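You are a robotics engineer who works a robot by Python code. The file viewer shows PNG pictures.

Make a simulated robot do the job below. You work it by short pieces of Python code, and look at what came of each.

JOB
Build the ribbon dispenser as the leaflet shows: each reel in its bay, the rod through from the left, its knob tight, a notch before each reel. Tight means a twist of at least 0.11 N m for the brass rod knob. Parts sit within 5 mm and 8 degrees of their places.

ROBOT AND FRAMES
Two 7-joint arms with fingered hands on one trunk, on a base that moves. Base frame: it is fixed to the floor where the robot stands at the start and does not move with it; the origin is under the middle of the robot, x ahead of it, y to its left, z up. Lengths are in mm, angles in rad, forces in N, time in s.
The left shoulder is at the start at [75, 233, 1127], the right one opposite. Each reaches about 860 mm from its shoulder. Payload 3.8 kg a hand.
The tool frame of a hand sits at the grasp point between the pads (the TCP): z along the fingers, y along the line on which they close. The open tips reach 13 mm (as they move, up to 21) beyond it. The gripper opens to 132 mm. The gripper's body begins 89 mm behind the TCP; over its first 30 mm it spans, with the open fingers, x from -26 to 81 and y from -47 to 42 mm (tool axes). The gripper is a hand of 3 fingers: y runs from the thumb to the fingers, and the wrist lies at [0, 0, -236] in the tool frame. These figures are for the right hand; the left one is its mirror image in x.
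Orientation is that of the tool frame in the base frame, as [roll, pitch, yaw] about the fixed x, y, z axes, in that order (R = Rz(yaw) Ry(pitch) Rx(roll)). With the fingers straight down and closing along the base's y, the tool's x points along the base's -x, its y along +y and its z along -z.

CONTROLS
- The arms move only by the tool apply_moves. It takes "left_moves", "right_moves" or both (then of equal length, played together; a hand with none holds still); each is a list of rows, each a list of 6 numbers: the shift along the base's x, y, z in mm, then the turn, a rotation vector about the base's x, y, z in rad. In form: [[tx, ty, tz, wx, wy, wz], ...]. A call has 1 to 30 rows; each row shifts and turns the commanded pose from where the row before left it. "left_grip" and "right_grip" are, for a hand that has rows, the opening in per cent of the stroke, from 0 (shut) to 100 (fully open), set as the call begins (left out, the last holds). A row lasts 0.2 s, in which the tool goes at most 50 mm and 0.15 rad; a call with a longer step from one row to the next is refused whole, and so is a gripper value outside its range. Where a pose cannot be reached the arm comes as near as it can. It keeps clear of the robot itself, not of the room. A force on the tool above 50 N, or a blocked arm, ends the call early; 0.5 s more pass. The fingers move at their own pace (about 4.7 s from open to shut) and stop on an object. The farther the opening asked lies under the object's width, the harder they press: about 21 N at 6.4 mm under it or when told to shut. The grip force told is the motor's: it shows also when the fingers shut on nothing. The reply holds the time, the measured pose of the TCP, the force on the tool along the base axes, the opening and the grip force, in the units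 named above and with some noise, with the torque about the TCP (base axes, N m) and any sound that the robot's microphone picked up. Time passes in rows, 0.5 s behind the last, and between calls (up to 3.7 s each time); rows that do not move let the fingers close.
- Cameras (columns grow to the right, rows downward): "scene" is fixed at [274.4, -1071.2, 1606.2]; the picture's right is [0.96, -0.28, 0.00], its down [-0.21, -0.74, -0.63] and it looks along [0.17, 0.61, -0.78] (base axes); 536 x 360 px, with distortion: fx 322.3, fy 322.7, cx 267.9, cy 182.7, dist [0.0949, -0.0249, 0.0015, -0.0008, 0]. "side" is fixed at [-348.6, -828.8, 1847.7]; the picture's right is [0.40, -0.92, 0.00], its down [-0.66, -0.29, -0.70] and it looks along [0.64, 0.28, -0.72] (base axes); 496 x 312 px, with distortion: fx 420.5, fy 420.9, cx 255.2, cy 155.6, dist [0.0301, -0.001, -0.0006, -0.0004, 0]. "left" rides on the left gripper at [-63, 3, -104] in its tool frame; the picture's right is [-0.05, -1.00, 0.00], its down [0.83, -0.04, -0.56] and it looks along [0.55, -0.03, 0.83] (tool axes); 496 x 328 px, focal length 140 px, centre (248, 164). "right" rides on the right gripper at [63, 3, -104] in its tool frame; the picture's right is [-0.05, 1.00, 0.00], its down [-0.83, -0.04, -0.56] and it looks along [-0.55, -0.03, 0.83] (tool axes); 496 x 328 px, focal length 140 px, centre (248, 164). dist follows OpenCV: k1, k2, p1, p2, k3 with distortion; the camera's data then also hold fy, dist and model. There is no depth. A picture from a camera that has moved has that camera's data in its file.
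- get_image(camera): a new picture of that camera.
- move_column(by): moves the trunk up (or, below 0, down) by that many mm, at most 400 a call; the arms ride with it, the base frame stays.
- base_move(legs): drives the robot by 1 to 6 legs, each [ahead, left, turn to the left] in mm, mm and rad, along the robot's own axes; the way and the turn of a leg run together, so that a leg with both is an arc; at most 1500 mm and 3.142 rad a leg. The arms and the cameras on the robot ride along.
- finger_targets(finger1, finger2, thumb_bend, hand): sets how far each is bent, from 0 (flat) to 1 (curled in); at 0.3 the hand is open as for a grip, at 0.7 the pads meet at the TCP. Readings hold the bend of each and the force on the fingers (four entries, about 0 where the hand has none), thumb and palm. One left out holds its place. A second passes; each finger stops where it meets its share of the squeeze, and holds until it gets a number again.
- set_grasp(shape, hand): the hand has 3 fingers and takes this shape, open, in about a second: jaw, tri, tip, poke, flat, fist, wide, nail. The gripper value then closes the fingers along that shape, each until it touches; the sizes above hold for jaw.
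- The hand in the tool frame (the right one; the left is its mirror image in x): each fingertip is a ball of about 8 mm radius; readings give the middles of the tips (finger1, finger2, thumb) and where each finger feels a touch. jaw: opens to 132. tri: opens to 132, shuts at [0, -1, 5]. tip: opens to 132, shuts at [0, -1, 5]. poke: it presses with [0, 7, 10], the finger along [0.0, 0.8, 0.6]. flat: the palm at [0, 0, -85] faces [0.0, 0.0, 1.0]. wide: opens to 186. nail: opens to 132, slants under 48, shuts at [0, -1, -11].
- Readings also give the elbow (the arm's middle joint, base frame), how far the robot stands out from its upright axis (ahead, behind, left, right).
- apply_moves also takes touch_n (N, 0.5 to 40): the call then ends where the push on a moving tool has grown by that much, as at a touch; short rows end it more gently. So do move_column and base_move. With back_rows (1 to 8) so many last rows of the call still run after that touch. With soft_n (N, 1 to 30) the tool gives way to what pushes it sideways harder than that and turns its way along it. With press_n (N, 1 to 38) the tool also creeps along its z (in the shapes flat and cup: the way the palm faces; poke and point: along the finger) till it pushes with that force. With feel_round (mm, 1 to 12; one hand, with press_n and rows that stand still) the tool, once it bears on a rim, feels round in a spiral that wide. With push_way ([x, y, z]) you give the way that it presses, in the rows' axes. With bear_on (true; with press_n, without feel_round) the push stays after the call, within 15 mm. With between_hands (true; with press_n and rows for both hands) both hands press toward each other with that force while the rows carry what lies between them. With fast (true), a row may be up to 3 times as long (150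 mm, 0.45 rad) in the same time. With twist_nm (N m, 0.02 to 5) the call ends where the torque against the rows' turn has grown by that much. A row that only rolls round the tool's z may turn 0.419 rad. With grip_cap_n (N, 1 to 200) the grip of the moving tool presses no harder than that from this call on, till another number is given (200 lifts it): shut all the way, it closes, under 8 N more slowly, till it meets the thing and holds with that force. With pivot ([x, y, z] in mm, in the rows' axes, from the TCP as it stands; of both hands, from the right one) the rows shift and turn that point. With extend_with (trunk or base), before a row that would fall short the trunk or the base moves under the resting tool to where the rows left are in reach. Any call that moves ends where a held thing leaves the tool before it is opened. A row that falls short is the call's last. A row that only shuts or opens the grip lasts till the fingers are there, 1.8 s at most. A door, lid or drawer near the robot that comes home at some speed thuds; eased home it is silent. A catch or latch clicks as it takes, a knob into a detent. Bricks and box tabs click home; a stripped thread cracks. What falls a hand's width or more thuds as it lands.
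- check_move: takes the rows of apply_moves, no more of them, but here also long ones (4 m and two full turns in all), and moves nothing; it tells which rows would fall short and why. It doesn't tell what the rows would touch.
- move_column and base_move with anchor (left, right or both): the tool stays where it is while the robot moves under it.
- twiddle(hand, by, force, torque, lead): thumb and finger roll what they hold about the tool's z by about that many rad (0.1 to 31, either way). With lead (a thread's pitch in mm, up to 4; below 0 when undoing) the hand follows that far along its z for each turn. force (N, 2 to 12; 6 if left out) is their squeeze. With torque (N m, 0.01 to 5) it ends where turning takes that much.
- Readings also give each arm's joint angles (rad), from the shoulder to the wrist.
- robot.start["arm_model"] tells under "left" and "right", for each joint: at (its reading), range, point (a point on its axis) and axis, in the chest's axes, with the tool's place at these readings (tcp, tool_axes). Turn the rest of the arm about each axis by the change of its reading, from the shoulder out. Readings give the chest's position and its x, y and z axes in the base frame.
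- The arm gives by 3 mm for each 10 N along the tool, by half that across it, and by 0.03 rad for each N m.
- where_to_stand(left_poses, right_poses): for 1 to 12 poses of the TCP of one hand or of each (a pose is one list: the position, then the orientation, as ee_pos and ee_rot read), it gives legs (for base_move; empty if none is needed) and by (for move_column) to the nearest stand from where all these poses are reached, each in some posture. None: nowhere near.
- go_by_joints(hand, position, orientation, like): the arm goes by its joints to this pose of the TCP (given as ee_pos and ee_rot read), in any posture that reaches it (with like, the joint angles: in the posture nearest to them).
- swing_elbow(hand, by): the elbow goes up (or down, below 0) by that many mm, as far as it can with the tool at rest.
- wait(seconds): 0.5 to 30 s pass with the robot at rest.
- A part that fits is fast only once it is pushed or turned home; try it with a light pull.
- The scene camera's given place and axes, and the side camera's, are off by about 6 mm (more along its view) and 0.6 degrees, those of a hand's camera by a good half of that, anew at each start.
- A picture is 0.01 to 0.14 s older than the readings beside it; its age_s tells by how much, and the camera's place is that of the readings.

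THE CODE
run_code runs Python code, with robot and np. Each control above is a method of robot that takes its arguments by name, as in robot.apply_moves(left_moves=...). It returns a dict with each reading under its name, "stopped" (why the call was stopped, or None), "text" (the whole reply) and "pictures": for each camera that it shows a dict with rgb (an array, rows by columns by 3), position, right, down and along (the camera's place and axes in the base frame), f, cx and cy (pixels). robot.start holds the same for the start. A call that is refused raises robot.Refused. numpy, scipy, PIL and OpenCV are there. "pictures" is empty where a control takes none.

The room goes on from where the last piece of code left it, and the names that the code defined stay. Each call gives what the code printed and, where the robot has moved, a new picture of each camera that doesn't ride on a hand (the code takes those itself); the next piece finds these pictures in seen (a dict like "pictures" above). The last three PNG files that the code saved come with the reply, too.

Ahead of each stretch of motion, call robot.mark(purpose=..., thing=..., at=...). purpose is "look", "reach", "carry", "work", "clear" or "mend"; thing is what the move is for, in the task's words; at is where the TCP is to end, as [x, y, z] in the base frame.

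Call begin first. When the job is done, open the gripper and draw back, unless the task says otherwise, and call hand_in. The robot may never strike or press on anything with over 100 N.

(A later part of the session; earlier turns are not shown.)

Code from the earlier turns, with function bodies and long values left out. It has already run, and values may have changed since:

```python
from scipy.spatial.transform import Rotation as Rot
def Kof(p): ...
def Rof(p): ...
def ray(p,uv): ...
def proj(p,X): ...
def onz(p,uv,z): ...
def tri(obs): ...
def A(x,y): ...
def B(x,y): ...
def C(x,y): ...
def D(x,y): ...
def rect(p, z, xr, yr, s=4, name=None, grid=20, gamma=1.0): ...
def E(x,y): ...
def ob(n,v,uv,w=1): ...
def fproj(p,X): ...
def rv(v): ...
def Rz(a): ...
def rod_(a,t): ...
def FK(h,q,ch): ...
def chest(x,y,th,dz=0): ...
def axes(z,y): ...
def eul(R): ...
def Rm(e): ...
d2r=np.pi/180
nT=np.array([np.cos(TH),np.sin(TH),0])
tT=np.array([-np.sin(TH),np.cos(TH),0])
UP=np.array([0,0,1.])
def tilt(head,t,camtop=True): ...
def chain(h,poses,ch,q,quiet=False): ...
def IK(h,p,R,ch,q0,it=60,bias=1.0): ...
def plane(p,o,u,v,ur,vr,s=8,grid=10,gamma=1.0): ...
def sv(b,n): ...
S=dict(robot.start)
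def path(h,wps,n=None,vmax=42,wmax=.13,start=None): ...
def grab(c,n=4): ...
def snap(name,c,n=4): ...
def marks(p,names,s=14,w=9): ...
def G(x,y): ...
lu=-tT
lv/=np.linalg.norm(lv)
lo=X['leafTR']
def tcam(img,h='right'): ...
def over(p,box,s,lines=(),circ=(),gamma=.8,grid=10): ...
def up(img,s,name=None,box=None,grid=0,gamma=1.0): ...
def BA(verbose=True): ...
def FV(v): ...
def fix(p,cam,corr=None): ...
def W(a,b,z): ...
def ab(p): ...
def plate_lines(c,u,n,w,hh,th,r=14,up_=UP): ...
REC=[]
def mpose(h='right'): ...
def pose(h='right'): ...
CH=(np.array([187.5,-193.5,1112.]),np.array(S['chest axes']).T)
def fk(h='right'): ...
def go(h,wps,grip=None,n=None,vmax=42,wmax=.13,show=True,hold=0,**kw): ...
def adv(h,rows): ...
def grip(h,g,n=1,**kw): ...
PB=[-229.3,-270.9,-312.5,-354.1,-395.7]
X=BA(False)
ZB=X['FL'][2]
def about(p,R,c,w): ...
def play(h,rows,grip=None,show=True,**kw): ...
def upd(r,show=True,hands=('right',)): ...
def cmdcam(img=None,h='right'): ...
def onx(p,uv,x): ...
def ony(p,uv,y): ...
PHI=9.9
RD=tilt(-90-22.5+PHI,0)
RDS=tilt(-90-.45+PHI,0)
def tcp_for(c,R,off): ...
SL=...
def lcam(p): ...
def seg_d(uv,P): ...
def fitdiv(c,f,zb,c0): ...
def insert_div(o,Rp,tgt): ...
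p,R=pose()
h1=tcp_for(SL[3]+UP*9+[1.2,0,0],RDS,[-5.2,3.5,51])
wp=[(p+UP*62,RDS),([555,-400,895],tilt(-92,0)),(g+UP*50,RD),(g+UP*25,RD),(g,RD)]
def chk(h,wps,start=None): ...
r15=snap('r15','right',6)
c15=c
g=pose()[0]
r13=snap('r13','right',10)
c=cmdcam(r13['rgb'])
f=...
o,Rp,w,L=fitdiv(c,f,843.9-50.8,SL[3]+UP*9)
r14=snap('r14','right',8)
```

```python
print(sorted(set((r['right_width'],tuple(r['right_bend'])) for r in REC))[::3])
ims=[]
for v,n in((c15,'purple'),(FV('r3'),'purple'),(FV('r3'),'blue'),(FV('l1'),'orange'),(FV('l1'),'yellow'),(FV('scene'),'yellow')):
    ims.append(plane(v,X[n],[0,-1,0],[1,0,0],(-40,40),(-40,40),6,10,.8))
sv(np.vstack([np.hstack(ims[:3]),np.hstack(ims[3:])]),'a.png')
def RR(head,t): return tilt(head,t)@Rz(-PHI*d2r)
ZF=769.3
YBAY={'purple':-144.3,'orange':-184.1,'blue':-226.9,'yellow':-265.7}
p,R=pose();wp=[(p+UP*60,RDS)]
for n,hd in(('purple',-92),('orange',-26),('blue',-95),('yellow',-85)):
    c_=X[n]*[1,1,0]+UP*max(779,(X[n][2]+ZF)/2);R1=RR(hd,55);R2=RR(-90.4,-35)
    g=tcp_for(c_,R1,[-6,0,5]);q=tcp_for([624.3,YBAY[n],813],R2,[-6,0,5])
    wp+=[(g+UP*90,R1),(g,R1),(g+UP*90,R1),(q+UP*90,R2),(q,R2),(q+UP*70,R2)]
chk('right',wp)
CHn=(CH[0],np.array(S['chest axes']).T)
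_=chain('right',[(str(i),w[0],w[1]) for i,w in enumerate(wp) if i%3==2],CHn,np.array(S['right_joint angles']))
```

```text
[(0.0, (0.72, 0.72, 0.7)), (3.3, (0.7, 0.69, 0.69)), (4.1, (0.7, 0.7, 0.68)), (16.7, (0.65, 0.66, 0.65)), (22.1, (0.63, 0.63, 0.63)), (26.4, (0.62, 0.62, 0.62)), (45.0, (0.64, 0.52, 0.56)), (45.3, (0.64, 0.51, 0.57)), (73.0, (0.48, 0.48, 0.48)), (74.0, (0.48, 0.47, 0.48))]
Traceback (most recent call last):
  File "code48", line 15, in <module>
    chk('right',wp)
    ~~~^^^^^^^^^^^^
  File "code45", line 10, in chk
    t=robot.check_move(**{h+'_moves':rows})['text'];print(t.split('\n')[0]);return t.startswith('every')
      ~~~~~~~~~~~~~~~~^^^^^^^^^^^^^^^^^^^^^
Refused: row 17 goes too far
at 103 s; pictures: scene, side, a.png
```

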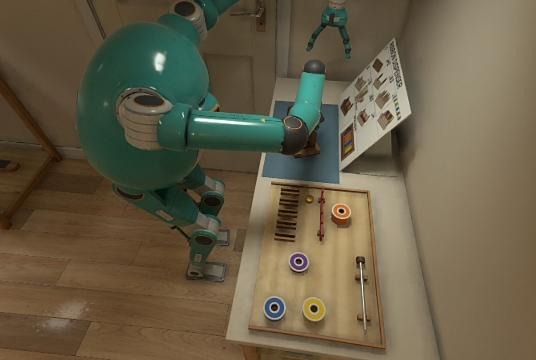

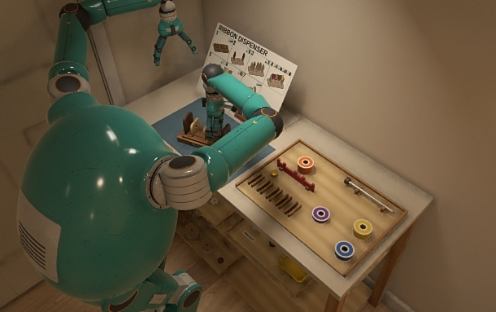

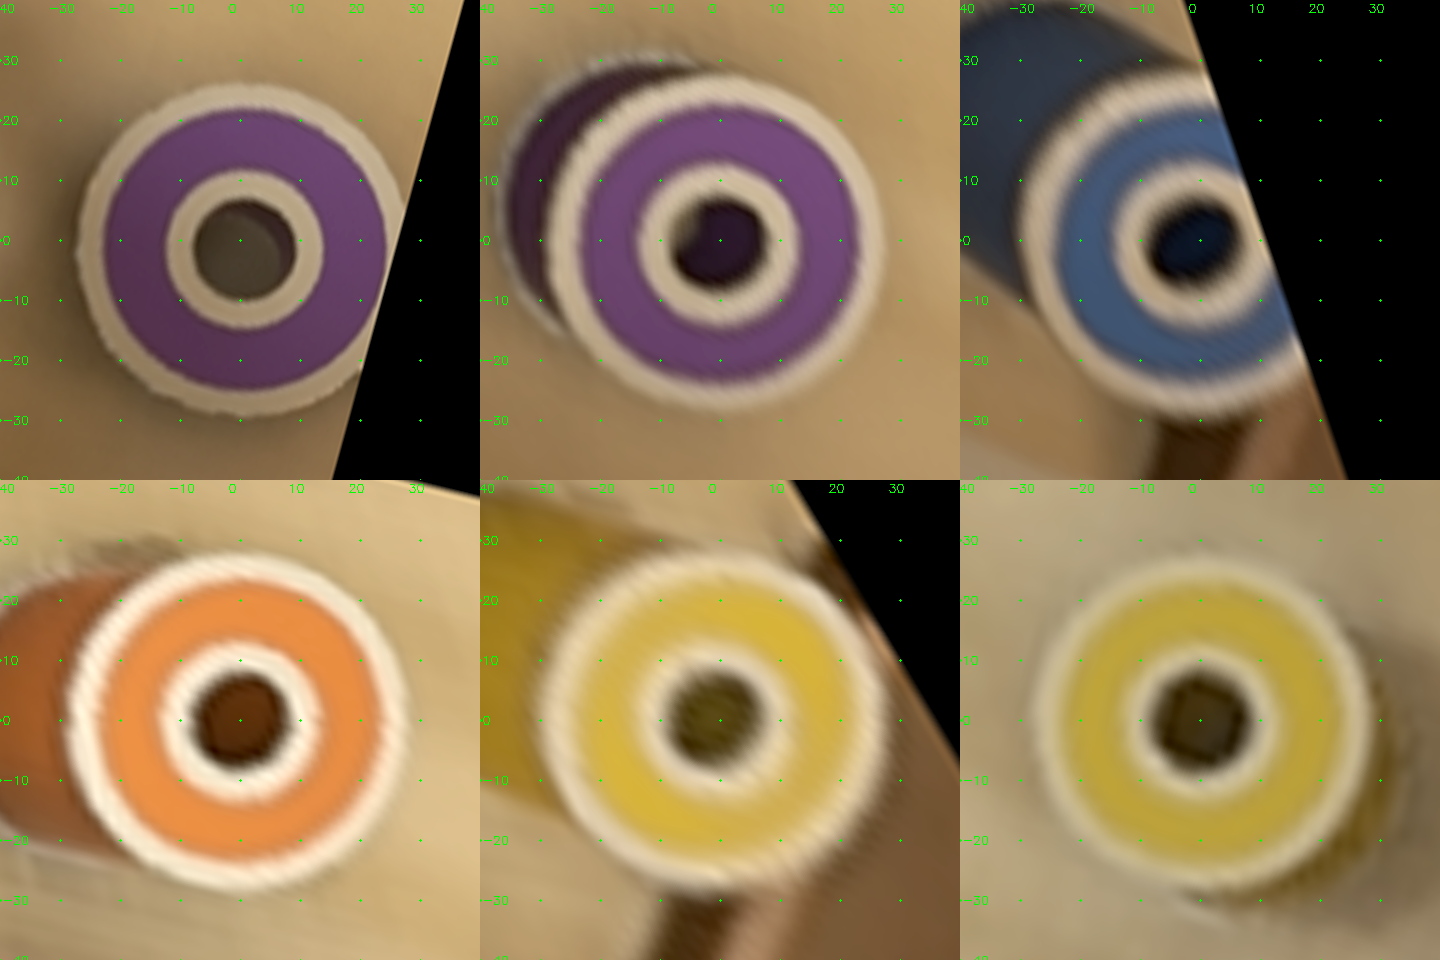

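```python
for k in range(4): chk('right',wp[:1]+wp[1+6*k:7+6*k])
CHn=(CH[0],np.array(S['chest axes']).T)
_=chain('right',[(str(i),w[0],w[1]) for i,w in enumerate(wp) if i%3==2],CHn,np.array(S['right_joint angles']))
c5=snap('c5','scene',6);l=lcam(grab('left',6));p,R=pose()
sv(np.hstack([plane(q,p,R[:,0],-R[:,2],(-70,110),(-30,290),3,20,.6) for q in(l,FV('side2') if 0 else snap('s5','side',6))]+[plane(FV('scene'),robot.start['left_ee_pos'],[1,0,0],UP,(-70,110),(-30,290),3,20,.6)]),'a.png')
```

```text
every row is in reach
right hand would fall short: row 3 (row 3: joint 5 at its end (1 is at the shoulder); short by 46.0 mm and 0.017 rad; another posture of the arm reaches the last pose; with extend_with the robot looks for a place from which the rows are in reach)
every row is in reach
every row is in reach
2          [ 1.81  1.12 -2.05  2.08 -2.23  1.77  1.13] err 0 worst 0 elb [ 353. -694. 1126.]
5          [ 1.52  0.4  -1.08  1.48 -1.66  1.15  0.8 ] err 0 worst 0 elb [ 445. -526.  991.]
8          [ 1.43  1.22 -1.56  2.17 -2.83  1.31  0.17] err 98 worst 98 elb [ 298. -723. 1067.]
11         [ 1.47  0.48 -1.02  1.53 -1.65  1.2   0.74] err 0 worst 0 elb [ 431. -554.  983.]
14         [ 1.4   1.56 -1.74  2.21 -2.55  1.72  0.91] err 0 worst 0 elb [ 206. -754. 1122.]
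17         [ 1.43  0.57 -0.98  1.57 -1.61  1.22  0.67] err 0 worst 0 elb [ 416. -583.  983.]
20         [ 1.35  1.49 -1.56  2.   -2.62  1.58  0.62] err 0 worst 0 elb [ 221. -751. 1107.]
23         [ 1.38  0.64 -0.93  1.59 -1.58  1.26  0.6 ] err 0 worst 0 elb [ 400. -605.  981.]
at 103 s; pictures: scene, side, a.png
```

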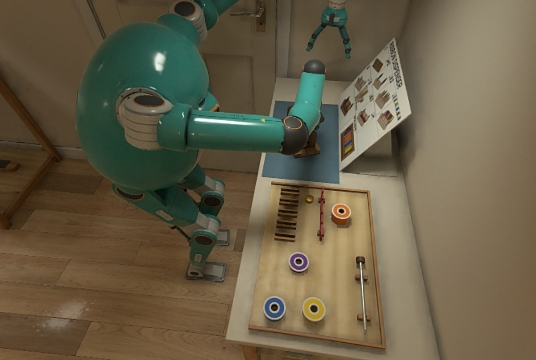

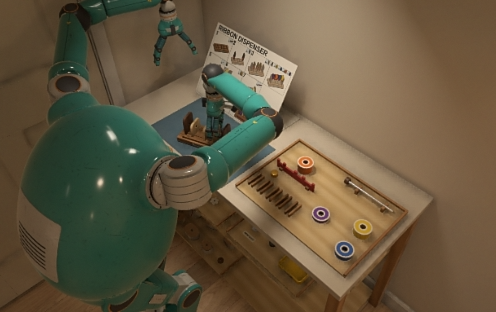

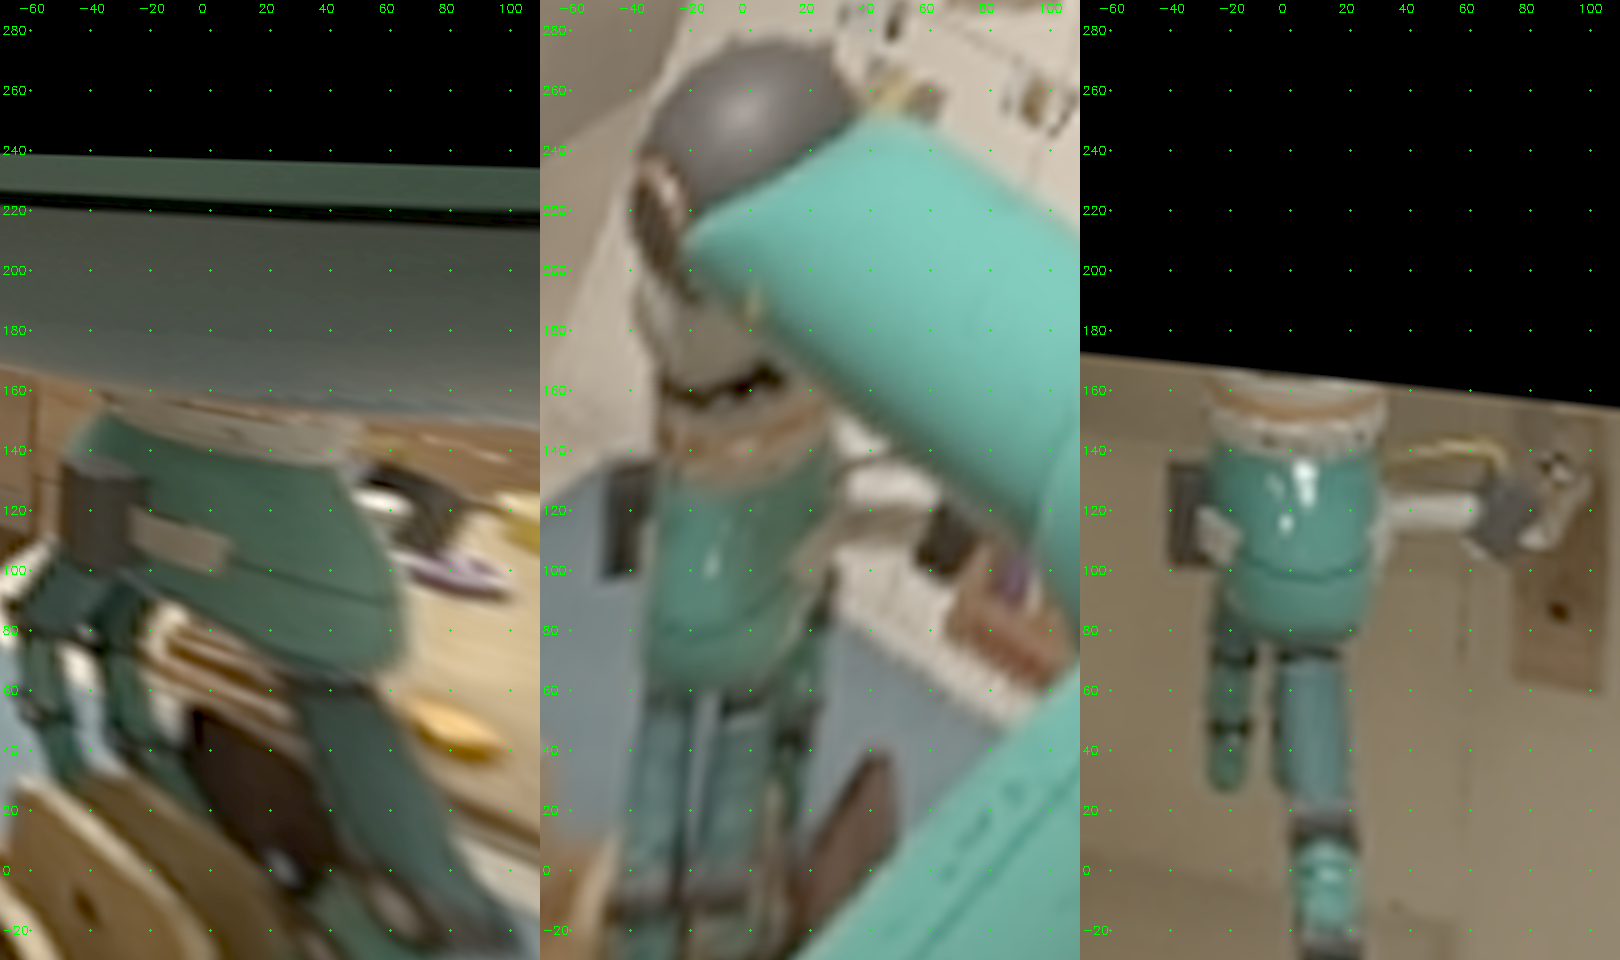

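```python
robot.mark(purpose='clear',thing='third divider',at=[628,-249,885])
grip('right',62,show=False)
p,R=pose()
R1=RR(-92,55);cP=np.array([452.0,-698.4,779.5]);g=tcp_for(cP,R1,[-6,1,4.6]);print(g)
robot.mark(purpose='reach',thing='purple reel',at=g.tolist())
go('right',[(p+UP*62,RDS),([545,-470,895],RR(-91,28)),(g+UP*65,R1),(g+UP*30,R1)],vmax=36)
r16=snap('r16','right',4);c=cmdcam(r16['rgb'])
def circ(c,n,r):
    n=np.array(n,float);u=np.cross(n,[1,.01,0] if abs(n[0])<.9 else [0,1,0]);u/=np.linalg.norm(u);v=np.cross(n,u);a=np.linspace(0,2*np.pi,60)[:,None];return np.array(c)+r*(np.cos(a)*u+np.sin(a)*v)
sv(over(c,(150,130,370,260),6,[circ([*cP[:2],z],UP,r) for z,r in((785.1,27.8),(785.1,8.5),(ZF,27.8))]),'a.png')
s5=snap('s5','side',6);c5=snap('c5','scene',6)
sv(np.hstack([up(s5['rgb'],9,None,(165,95,245,165)),up(c5['rgb'],9,None,(260,95,340,165))]),'b.png')
```

```text
[ 454.03 -697.99  786.84]
t 107.9 stopped: None {} chest [186.9, -193.6, 1111.9]
  right [453.0, -697.0, 817.1] fk [ 452.2 -697.3  815.7] [2.898, -0.941, -1.311] F [-0.7, 0.1, -0.2] T [0.02, -0.02, -0.04] w 80.8 g 0.1 
   ff [0.0, 0.0, 0.1, 0.0, 0.1, 0.0] tips [[12.4, 48.1, 4.5], [-12.5, 49.7, 4.6], [-0.8, -50.3, 4.1]] q [1.857, 1.169, -2.025, 2.145, -2.204, 1.812, 1.094] elb [345.1, -699.2, 1143.9]
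   cmd [ 454.03 -697.99  816.84]
at 108 s; pictures: scene, side, a.png, b.png
```

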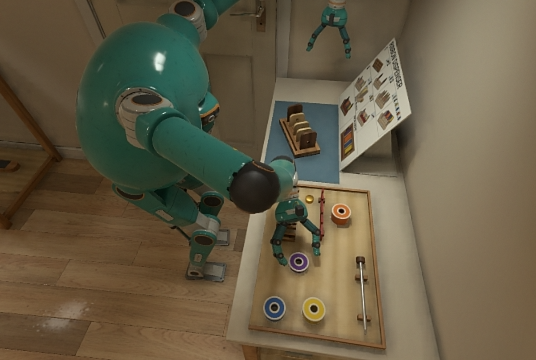

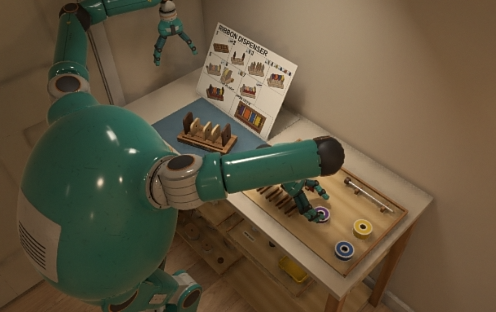

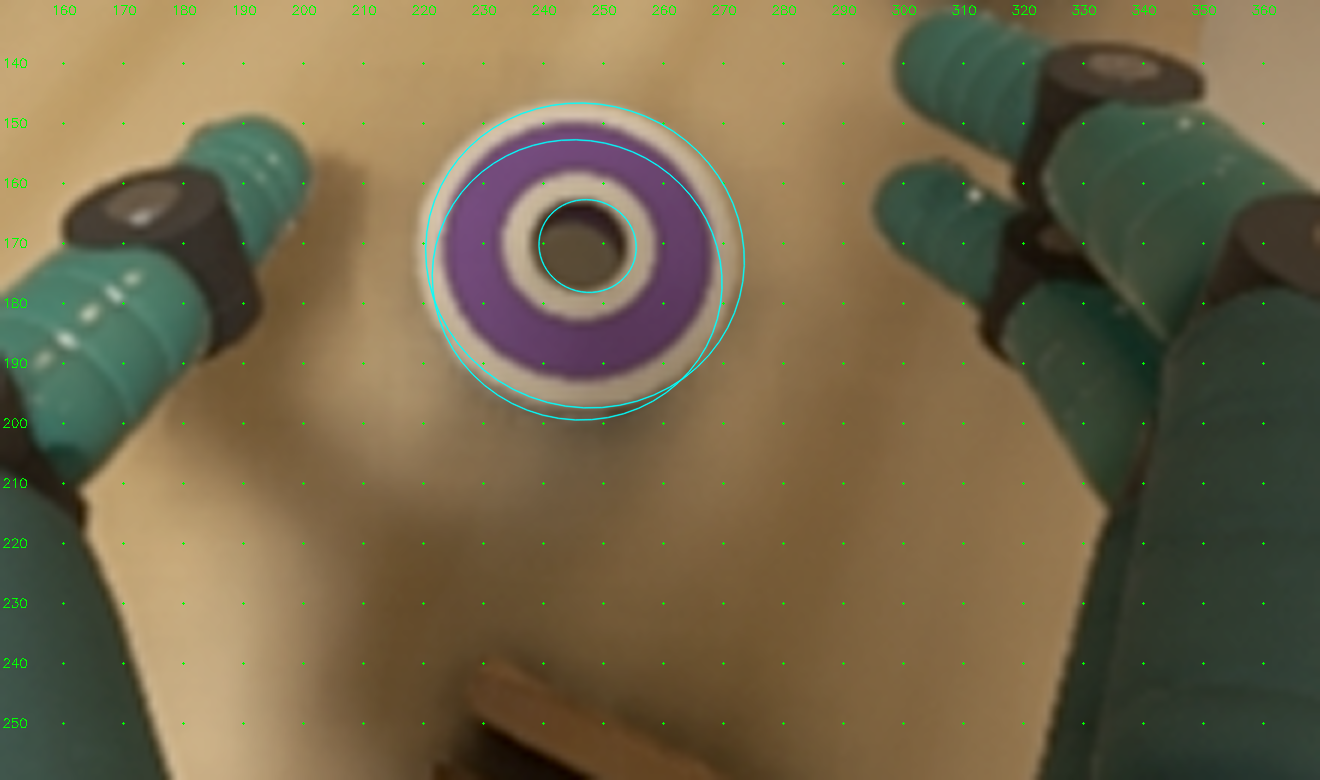

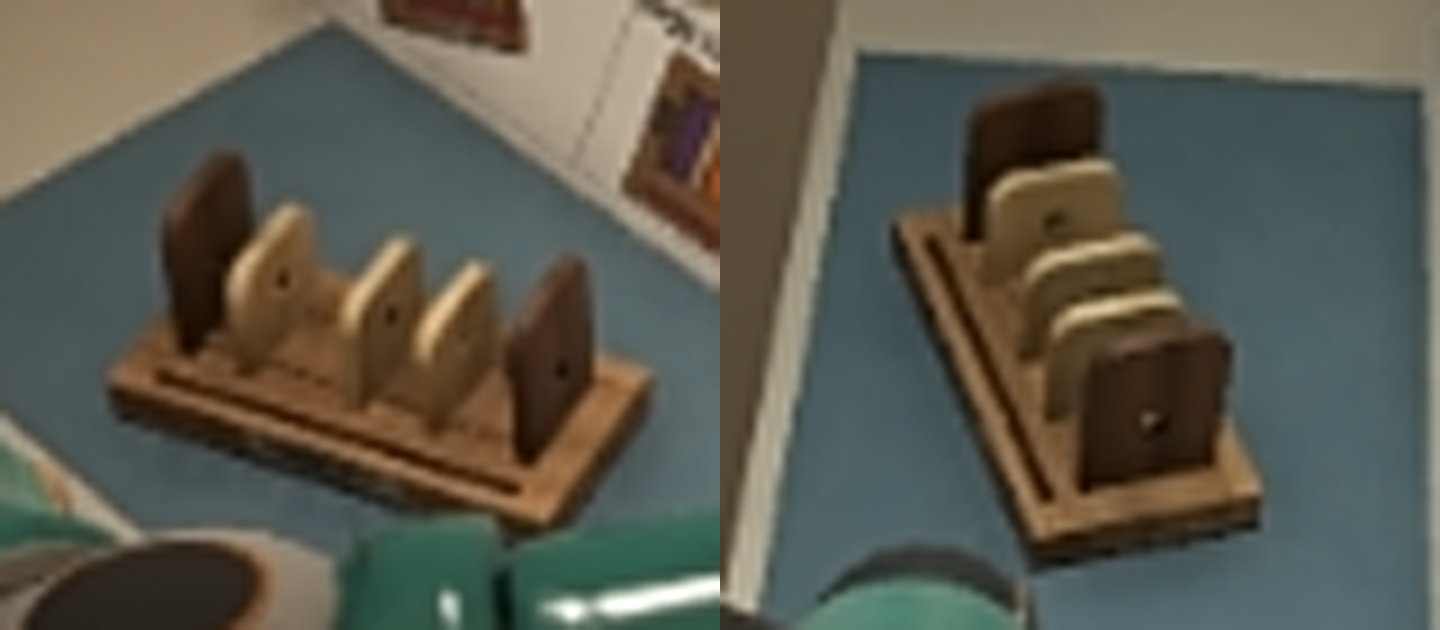

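```python
g=g+[1.2,0,0]
go('right',[(g+UP*8,R1)],vmax=14,show=False)
go('right',[(g,R1)],vmax=4,touch_n=3)
r=upd(robot.finger_targets(finger2=.6,thumb_bend=.6,hand='right'));print(S['right_bend'])
r16=snap('r16','right',4);c=cmdcam(r16['rgb'])
sv(over(c,(150,90,370,230),6,[circ([cP[0]+1.2,cP[1],z],UP,r) for z,r in((785.1,27.8),(785.1,8.5),(ZF,27.8))]),'a.png')
```

```text
t 110.3 stopped: None {'right_touch': [None, None, [-5.1, -55.2, 12.6]]} chest [186.8, -193.4, 1112.0]
  right [454.7, -696.5, 786.7] fk [ 454.7 -697.8  786.9] [2.905, -0.941, -1.312] F [-0.4, 0.7, 2.6] T [0.0, -0.17, -0.03] w 80.8 g 0.0 
   ff [0.0, 0.0, 0.0, 0.1, 2.4, 0.1] tips [[12.4, 48.1, 4.5], [-12.5, 49.7, 4.6], [0.1, -49.2, 4.0]] q [1.794, 1.121, -2.03, 2.082, -2.241, 1.78, 1.119] elb [348.7, -696.6, 1126.7]
   cmd [ 455.23 -697.99  786.84]
t 111.2 stopped: None {'left_mean force': [0.18, 0.06, -0.05], 'right_mean force': [-0.1, 0.04, 1.27], 'right_touch': [None, [-11.1, 27.3, 6.8], [-0.9, -27.1, 5.7]]} chest [186.8, -193.4, 1111.9]
  right [454.3, -696.3, 786.3] fk [ 454.9 -697.6  786.5] [2.897, -0.937, -1.31] F [0.4, 0.2, 1.5] T [0.03, 0.02, 0.03] w 68.4 g 5.5 
   ff [0.1, 5.7, 0.0, 0.0, 5.3, 0.0] tips [[12.4, 48.1, 4.5], [-12.1, 33.0, 6.9], [-0.1, -33.4, 5.0]] q [1.794, 1.119, -2.03, 2.08, -2.239, 1.78, 1.117] elb [350.3, -694.1, 1127.2]
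[0.46, 0.55, 0.56]
at 111 s; pictures: scene, side, a.png
```

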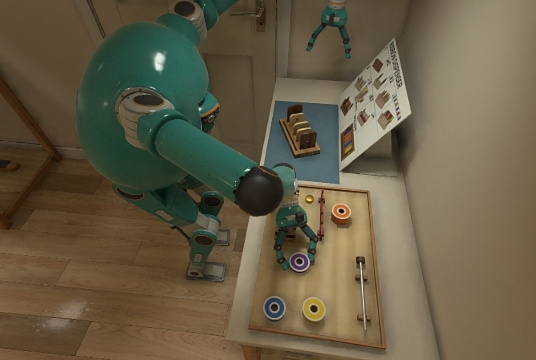

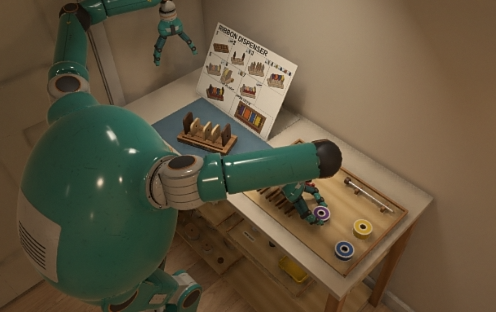

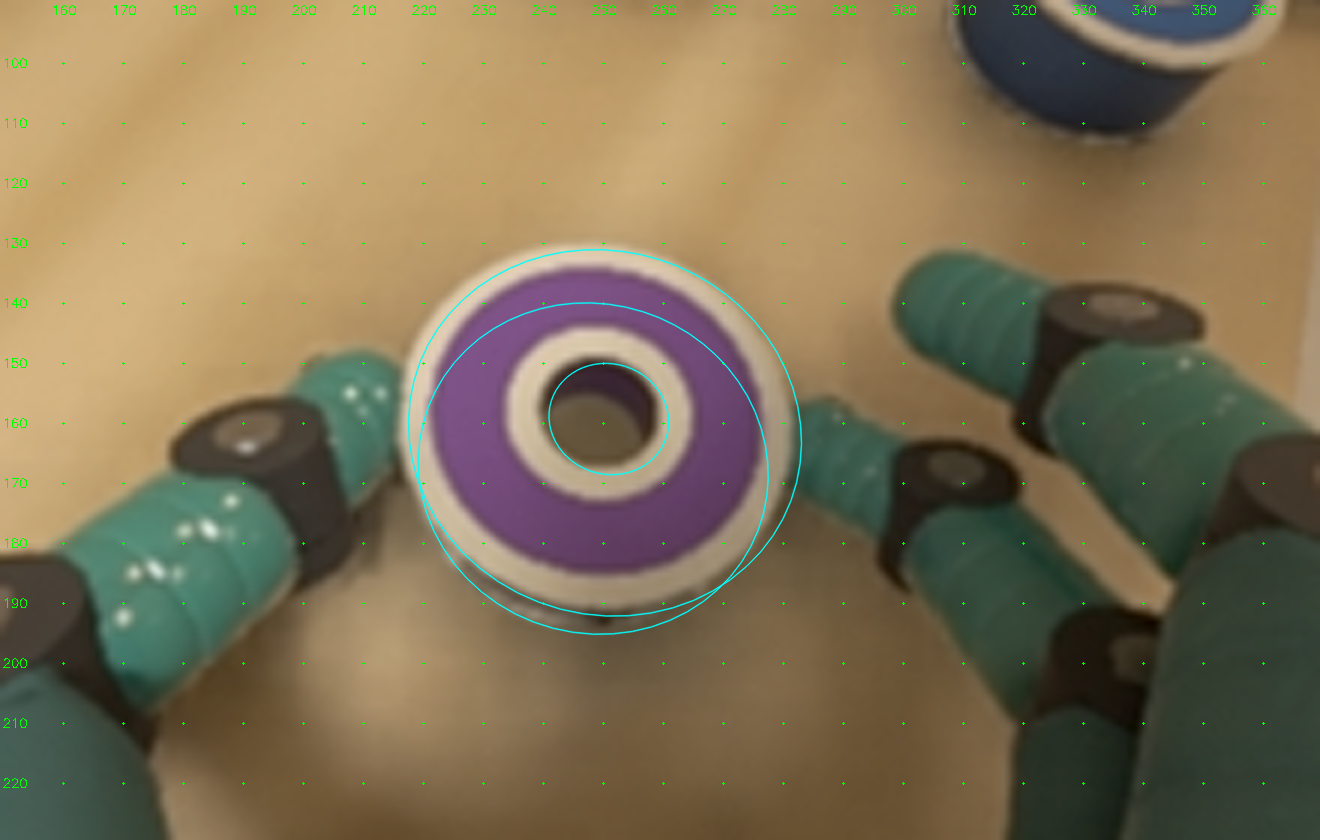

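```python
r=upd(robot.finger_targets(finger2=.66,thumb_bend=.66,hand='right'));print(S['right_bend'])
assert min(S['right_finger forces'][1],S['right_finger forces'][4])>4
R2=RR(-90.4,-35)
offP=R1.T@(np.array([cP[0]+1.8,cP[1]-.8,777.2])-g);print(offP)
q=tcp_for([624.8,YBAY['purple'],813],R2,offP);print(q)
robot.mark(purpose='carry',thing='purple reel to the first bay',at=q.tolist())
go('right',[(g+UP*25,R1),(g+UP*70,RR(-92,50)),([545,-450,905],RR(-91,8)),(q+[-8,-50,105],RR(-90.4,-32)),(q+UP*78,R2)],vmax=32,wmax=.09)
r17=snap('r17','right',6);c=cmdcam(r17['rgb']);l=lcam(grab('left',6));s5=snap('s5','side',6)
def reel_lines(c,n,th): return [circ(np.array(c)+np.array(n)*s*th/2,n,r) for s,r in((1,27.8),(1,8.5),(-1,27.8))]
p,R=pose();L=reel_lines(p+R@offP,R@R1.T@UP,16)
sv(over(c,(150,40,370,230),6,L),'a.png')
sv(np.hstack([over(l,(190,150,280,240),8,L),over(s5,(150,75,240,165),8,L)]),'b.png')
```

```text
t 112.1 stopped: None {'left_mean force': [-0.3, -0.14, -0.16], 'right_mean force': [0.59, 0.06, 1.63], 'right_touch': [None, [-11.1, 30.0, 8.0], [-1.8, -25.1, 6.8]]} chest [186.9, -193.4, 1111.9]
  right [454.7, -696.2, 786.6] fk [ 455.3 -697.1  786.7] [2.895, -0.939, -1.31] F [1.0, 0.1, 2.8] T [-0.03, 0.03, 0.01] w 65.3 g 8.6 
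   ff [0.0, 8.1, 0.0, 0.0, 8.3, 0.1] tips [[12.4, 48.1, 4.5], [-11.9, 34.8, 8.5], [0.3, -31.0, 6.6]] q [1.794, 1.119, -2.028, 2.08, -2.238, 1.78, 1.115] elb [350.7, -694.2, 1125.1]
[0.46, 0.53, 0.6]
[-7.31  0.13  6.56]
[ 626.12 -153.95  814.26]
t 116.9 stopped: None {'right_touch': [None, [-11.0, 30.3, 7.6], [-0.9, -24.9, 7.7]]} chest [187.0, -193.6, 1111.8]
  right [626.4, -154.7, 889.8] fk [ 625.8 -154.5  891. ] [-3.022, 0.601, -1.369] F [0.5, 0.9, 0.1] T [-0.01, -0.03, 0.03] w 65.4 g 8.5 
   ff [0.0, 8.1, 0.0, 0.1, 8.1, 0.0] tips [[12.4, 48.1, 4.5], [-11.9, 34.8, 8.5], [0.3, -31.0, 6.6]] q [1.871, 0.541, -1.349, 1.548, -1.288, 0.96, 0.833] elb [467.4, -544.2, 1108.7]
   cmd [ 626.12 -153.95  892.26]
at 117 s; pictures: scene, side, a.png, b.png
```

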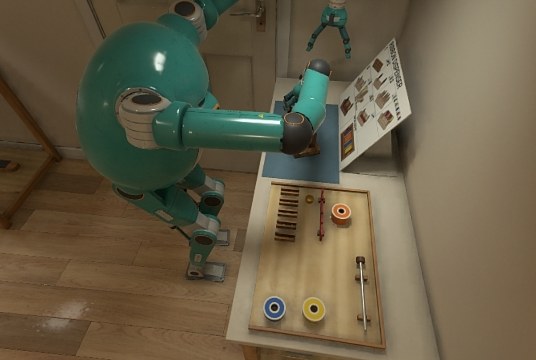

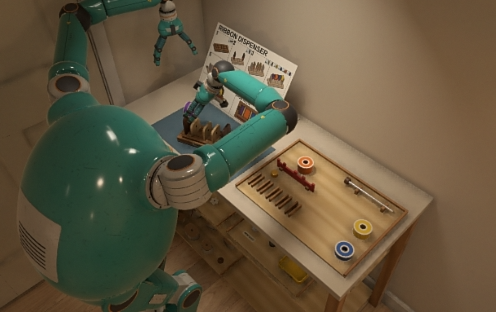

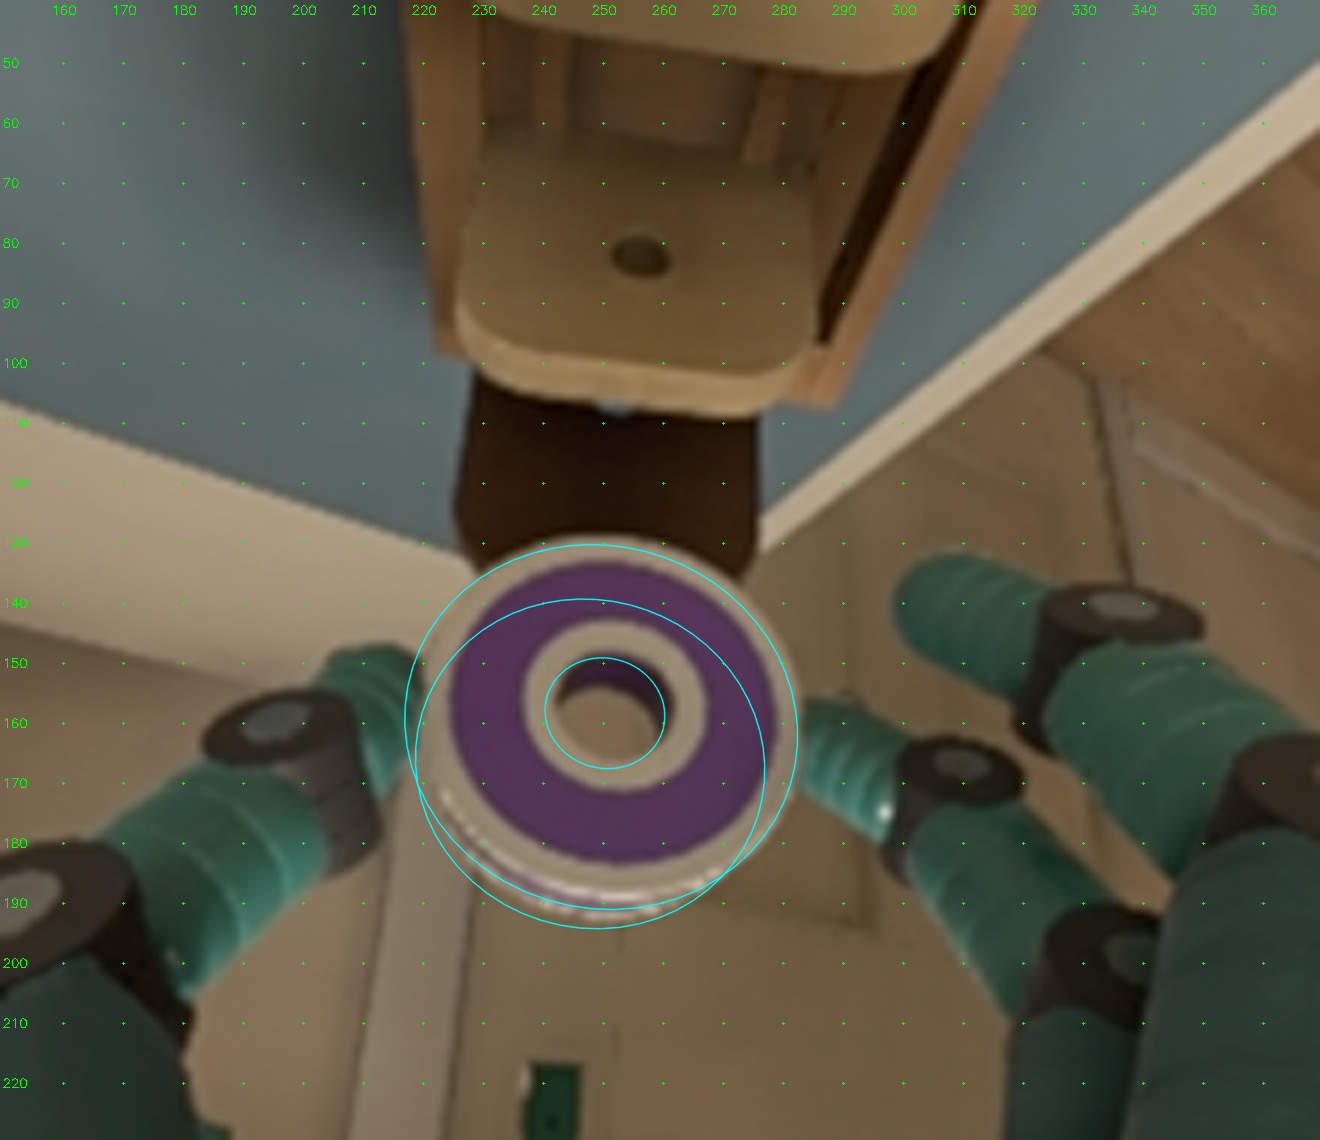

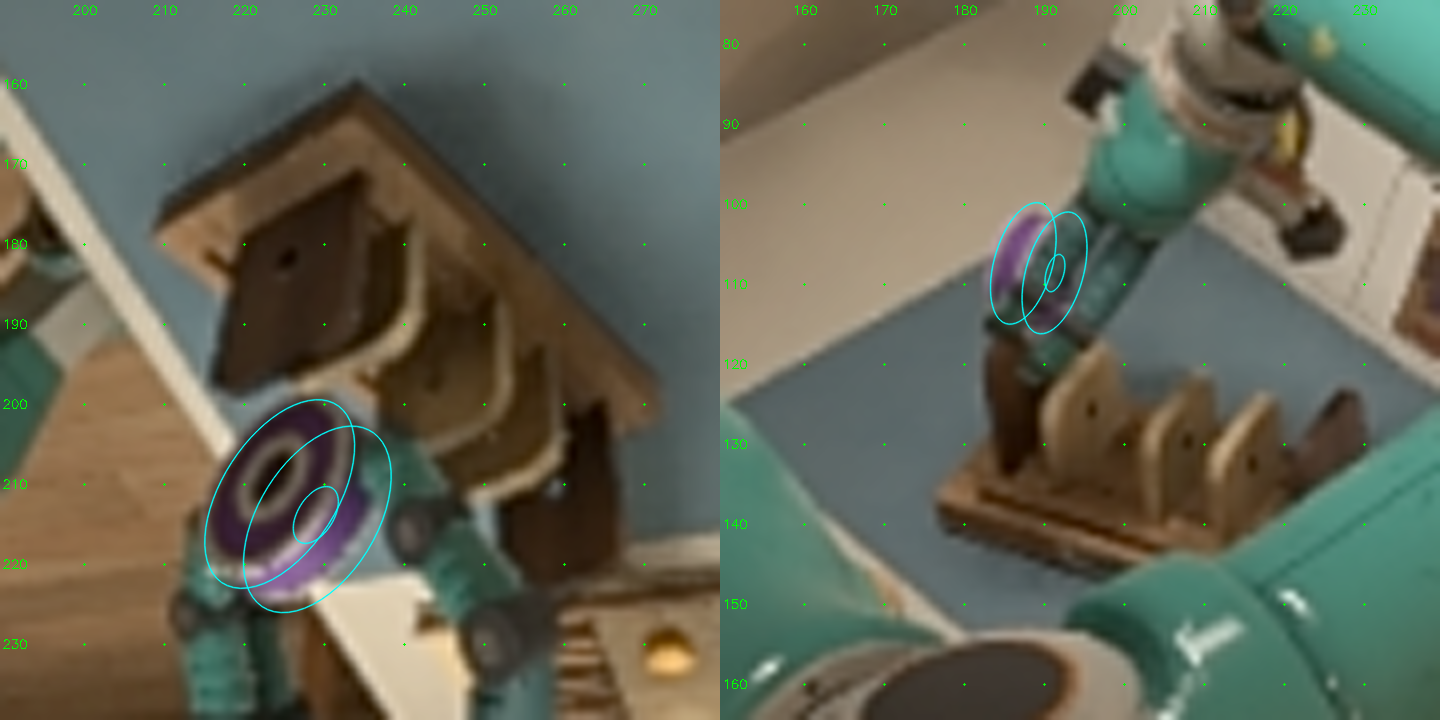

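```python
q2=q+[1.2,-.8,0]
go('right',[(q2+UP*70,R2),(q2+UP*52,R2)],vmax=10,show=False)
go('right',[(q2-UP*6,R2)],vmax=5,touch_n=2)
r17=snap('r17','right',6);c=cmdcam(r17['rgb']);l=lcam(grab('left',6));s5=snap('s5','side',6)
p,R=pose();L=reel_lines(p+R@offP,R@R1.T@UP,16)
up(c['rgb'],3,'a.png')
sv(np.hstack([over(l,(190,150,280,240),8,[]),over(s5,(150,75,240,165),8,[])]),'b.png')
sv(plane(c,lo,lu,lv,(-430,0),(-310,0),3,0,.8),'c.png')
```

```text
t 121.4 stopped: stopped in row 13 (right hand): the force on the tool changed by as much as was asked; the commanded pose now lies on the row's line, as far along as the tool got {'right_touch': [None, [-10.7, 29.5, 7.8], [-0.3, -25.2, 6.9]]} chest [186.9, -193.6, 1111.8]
  right [627.4, -153.7, 815.8] fk [ 626.4 -153.5  815. ] [-3.022, 0.602, -1.369] F [0.5, 0.4, 0.4] T [-0.03, -0.03, 0.01] w 65.4 g 8.6 
   ff [0.0, 8.2, 0.1, 0.1, 8.3, 0.0] tips [[12.4, 48.1, 4.5], [-11.9, 34.8, 8.5], [0.3, -31.0, 6.6]] q [1.758, 0.483, -1.414, 1.484, -1.365, 0.874, 0.77] elb [467.0, -537.0, 1062.7]
   cmd [ 627.32 -154.75  815.35]
at 121 s; pictures: scene, side, a.png, b.png, c.png
```

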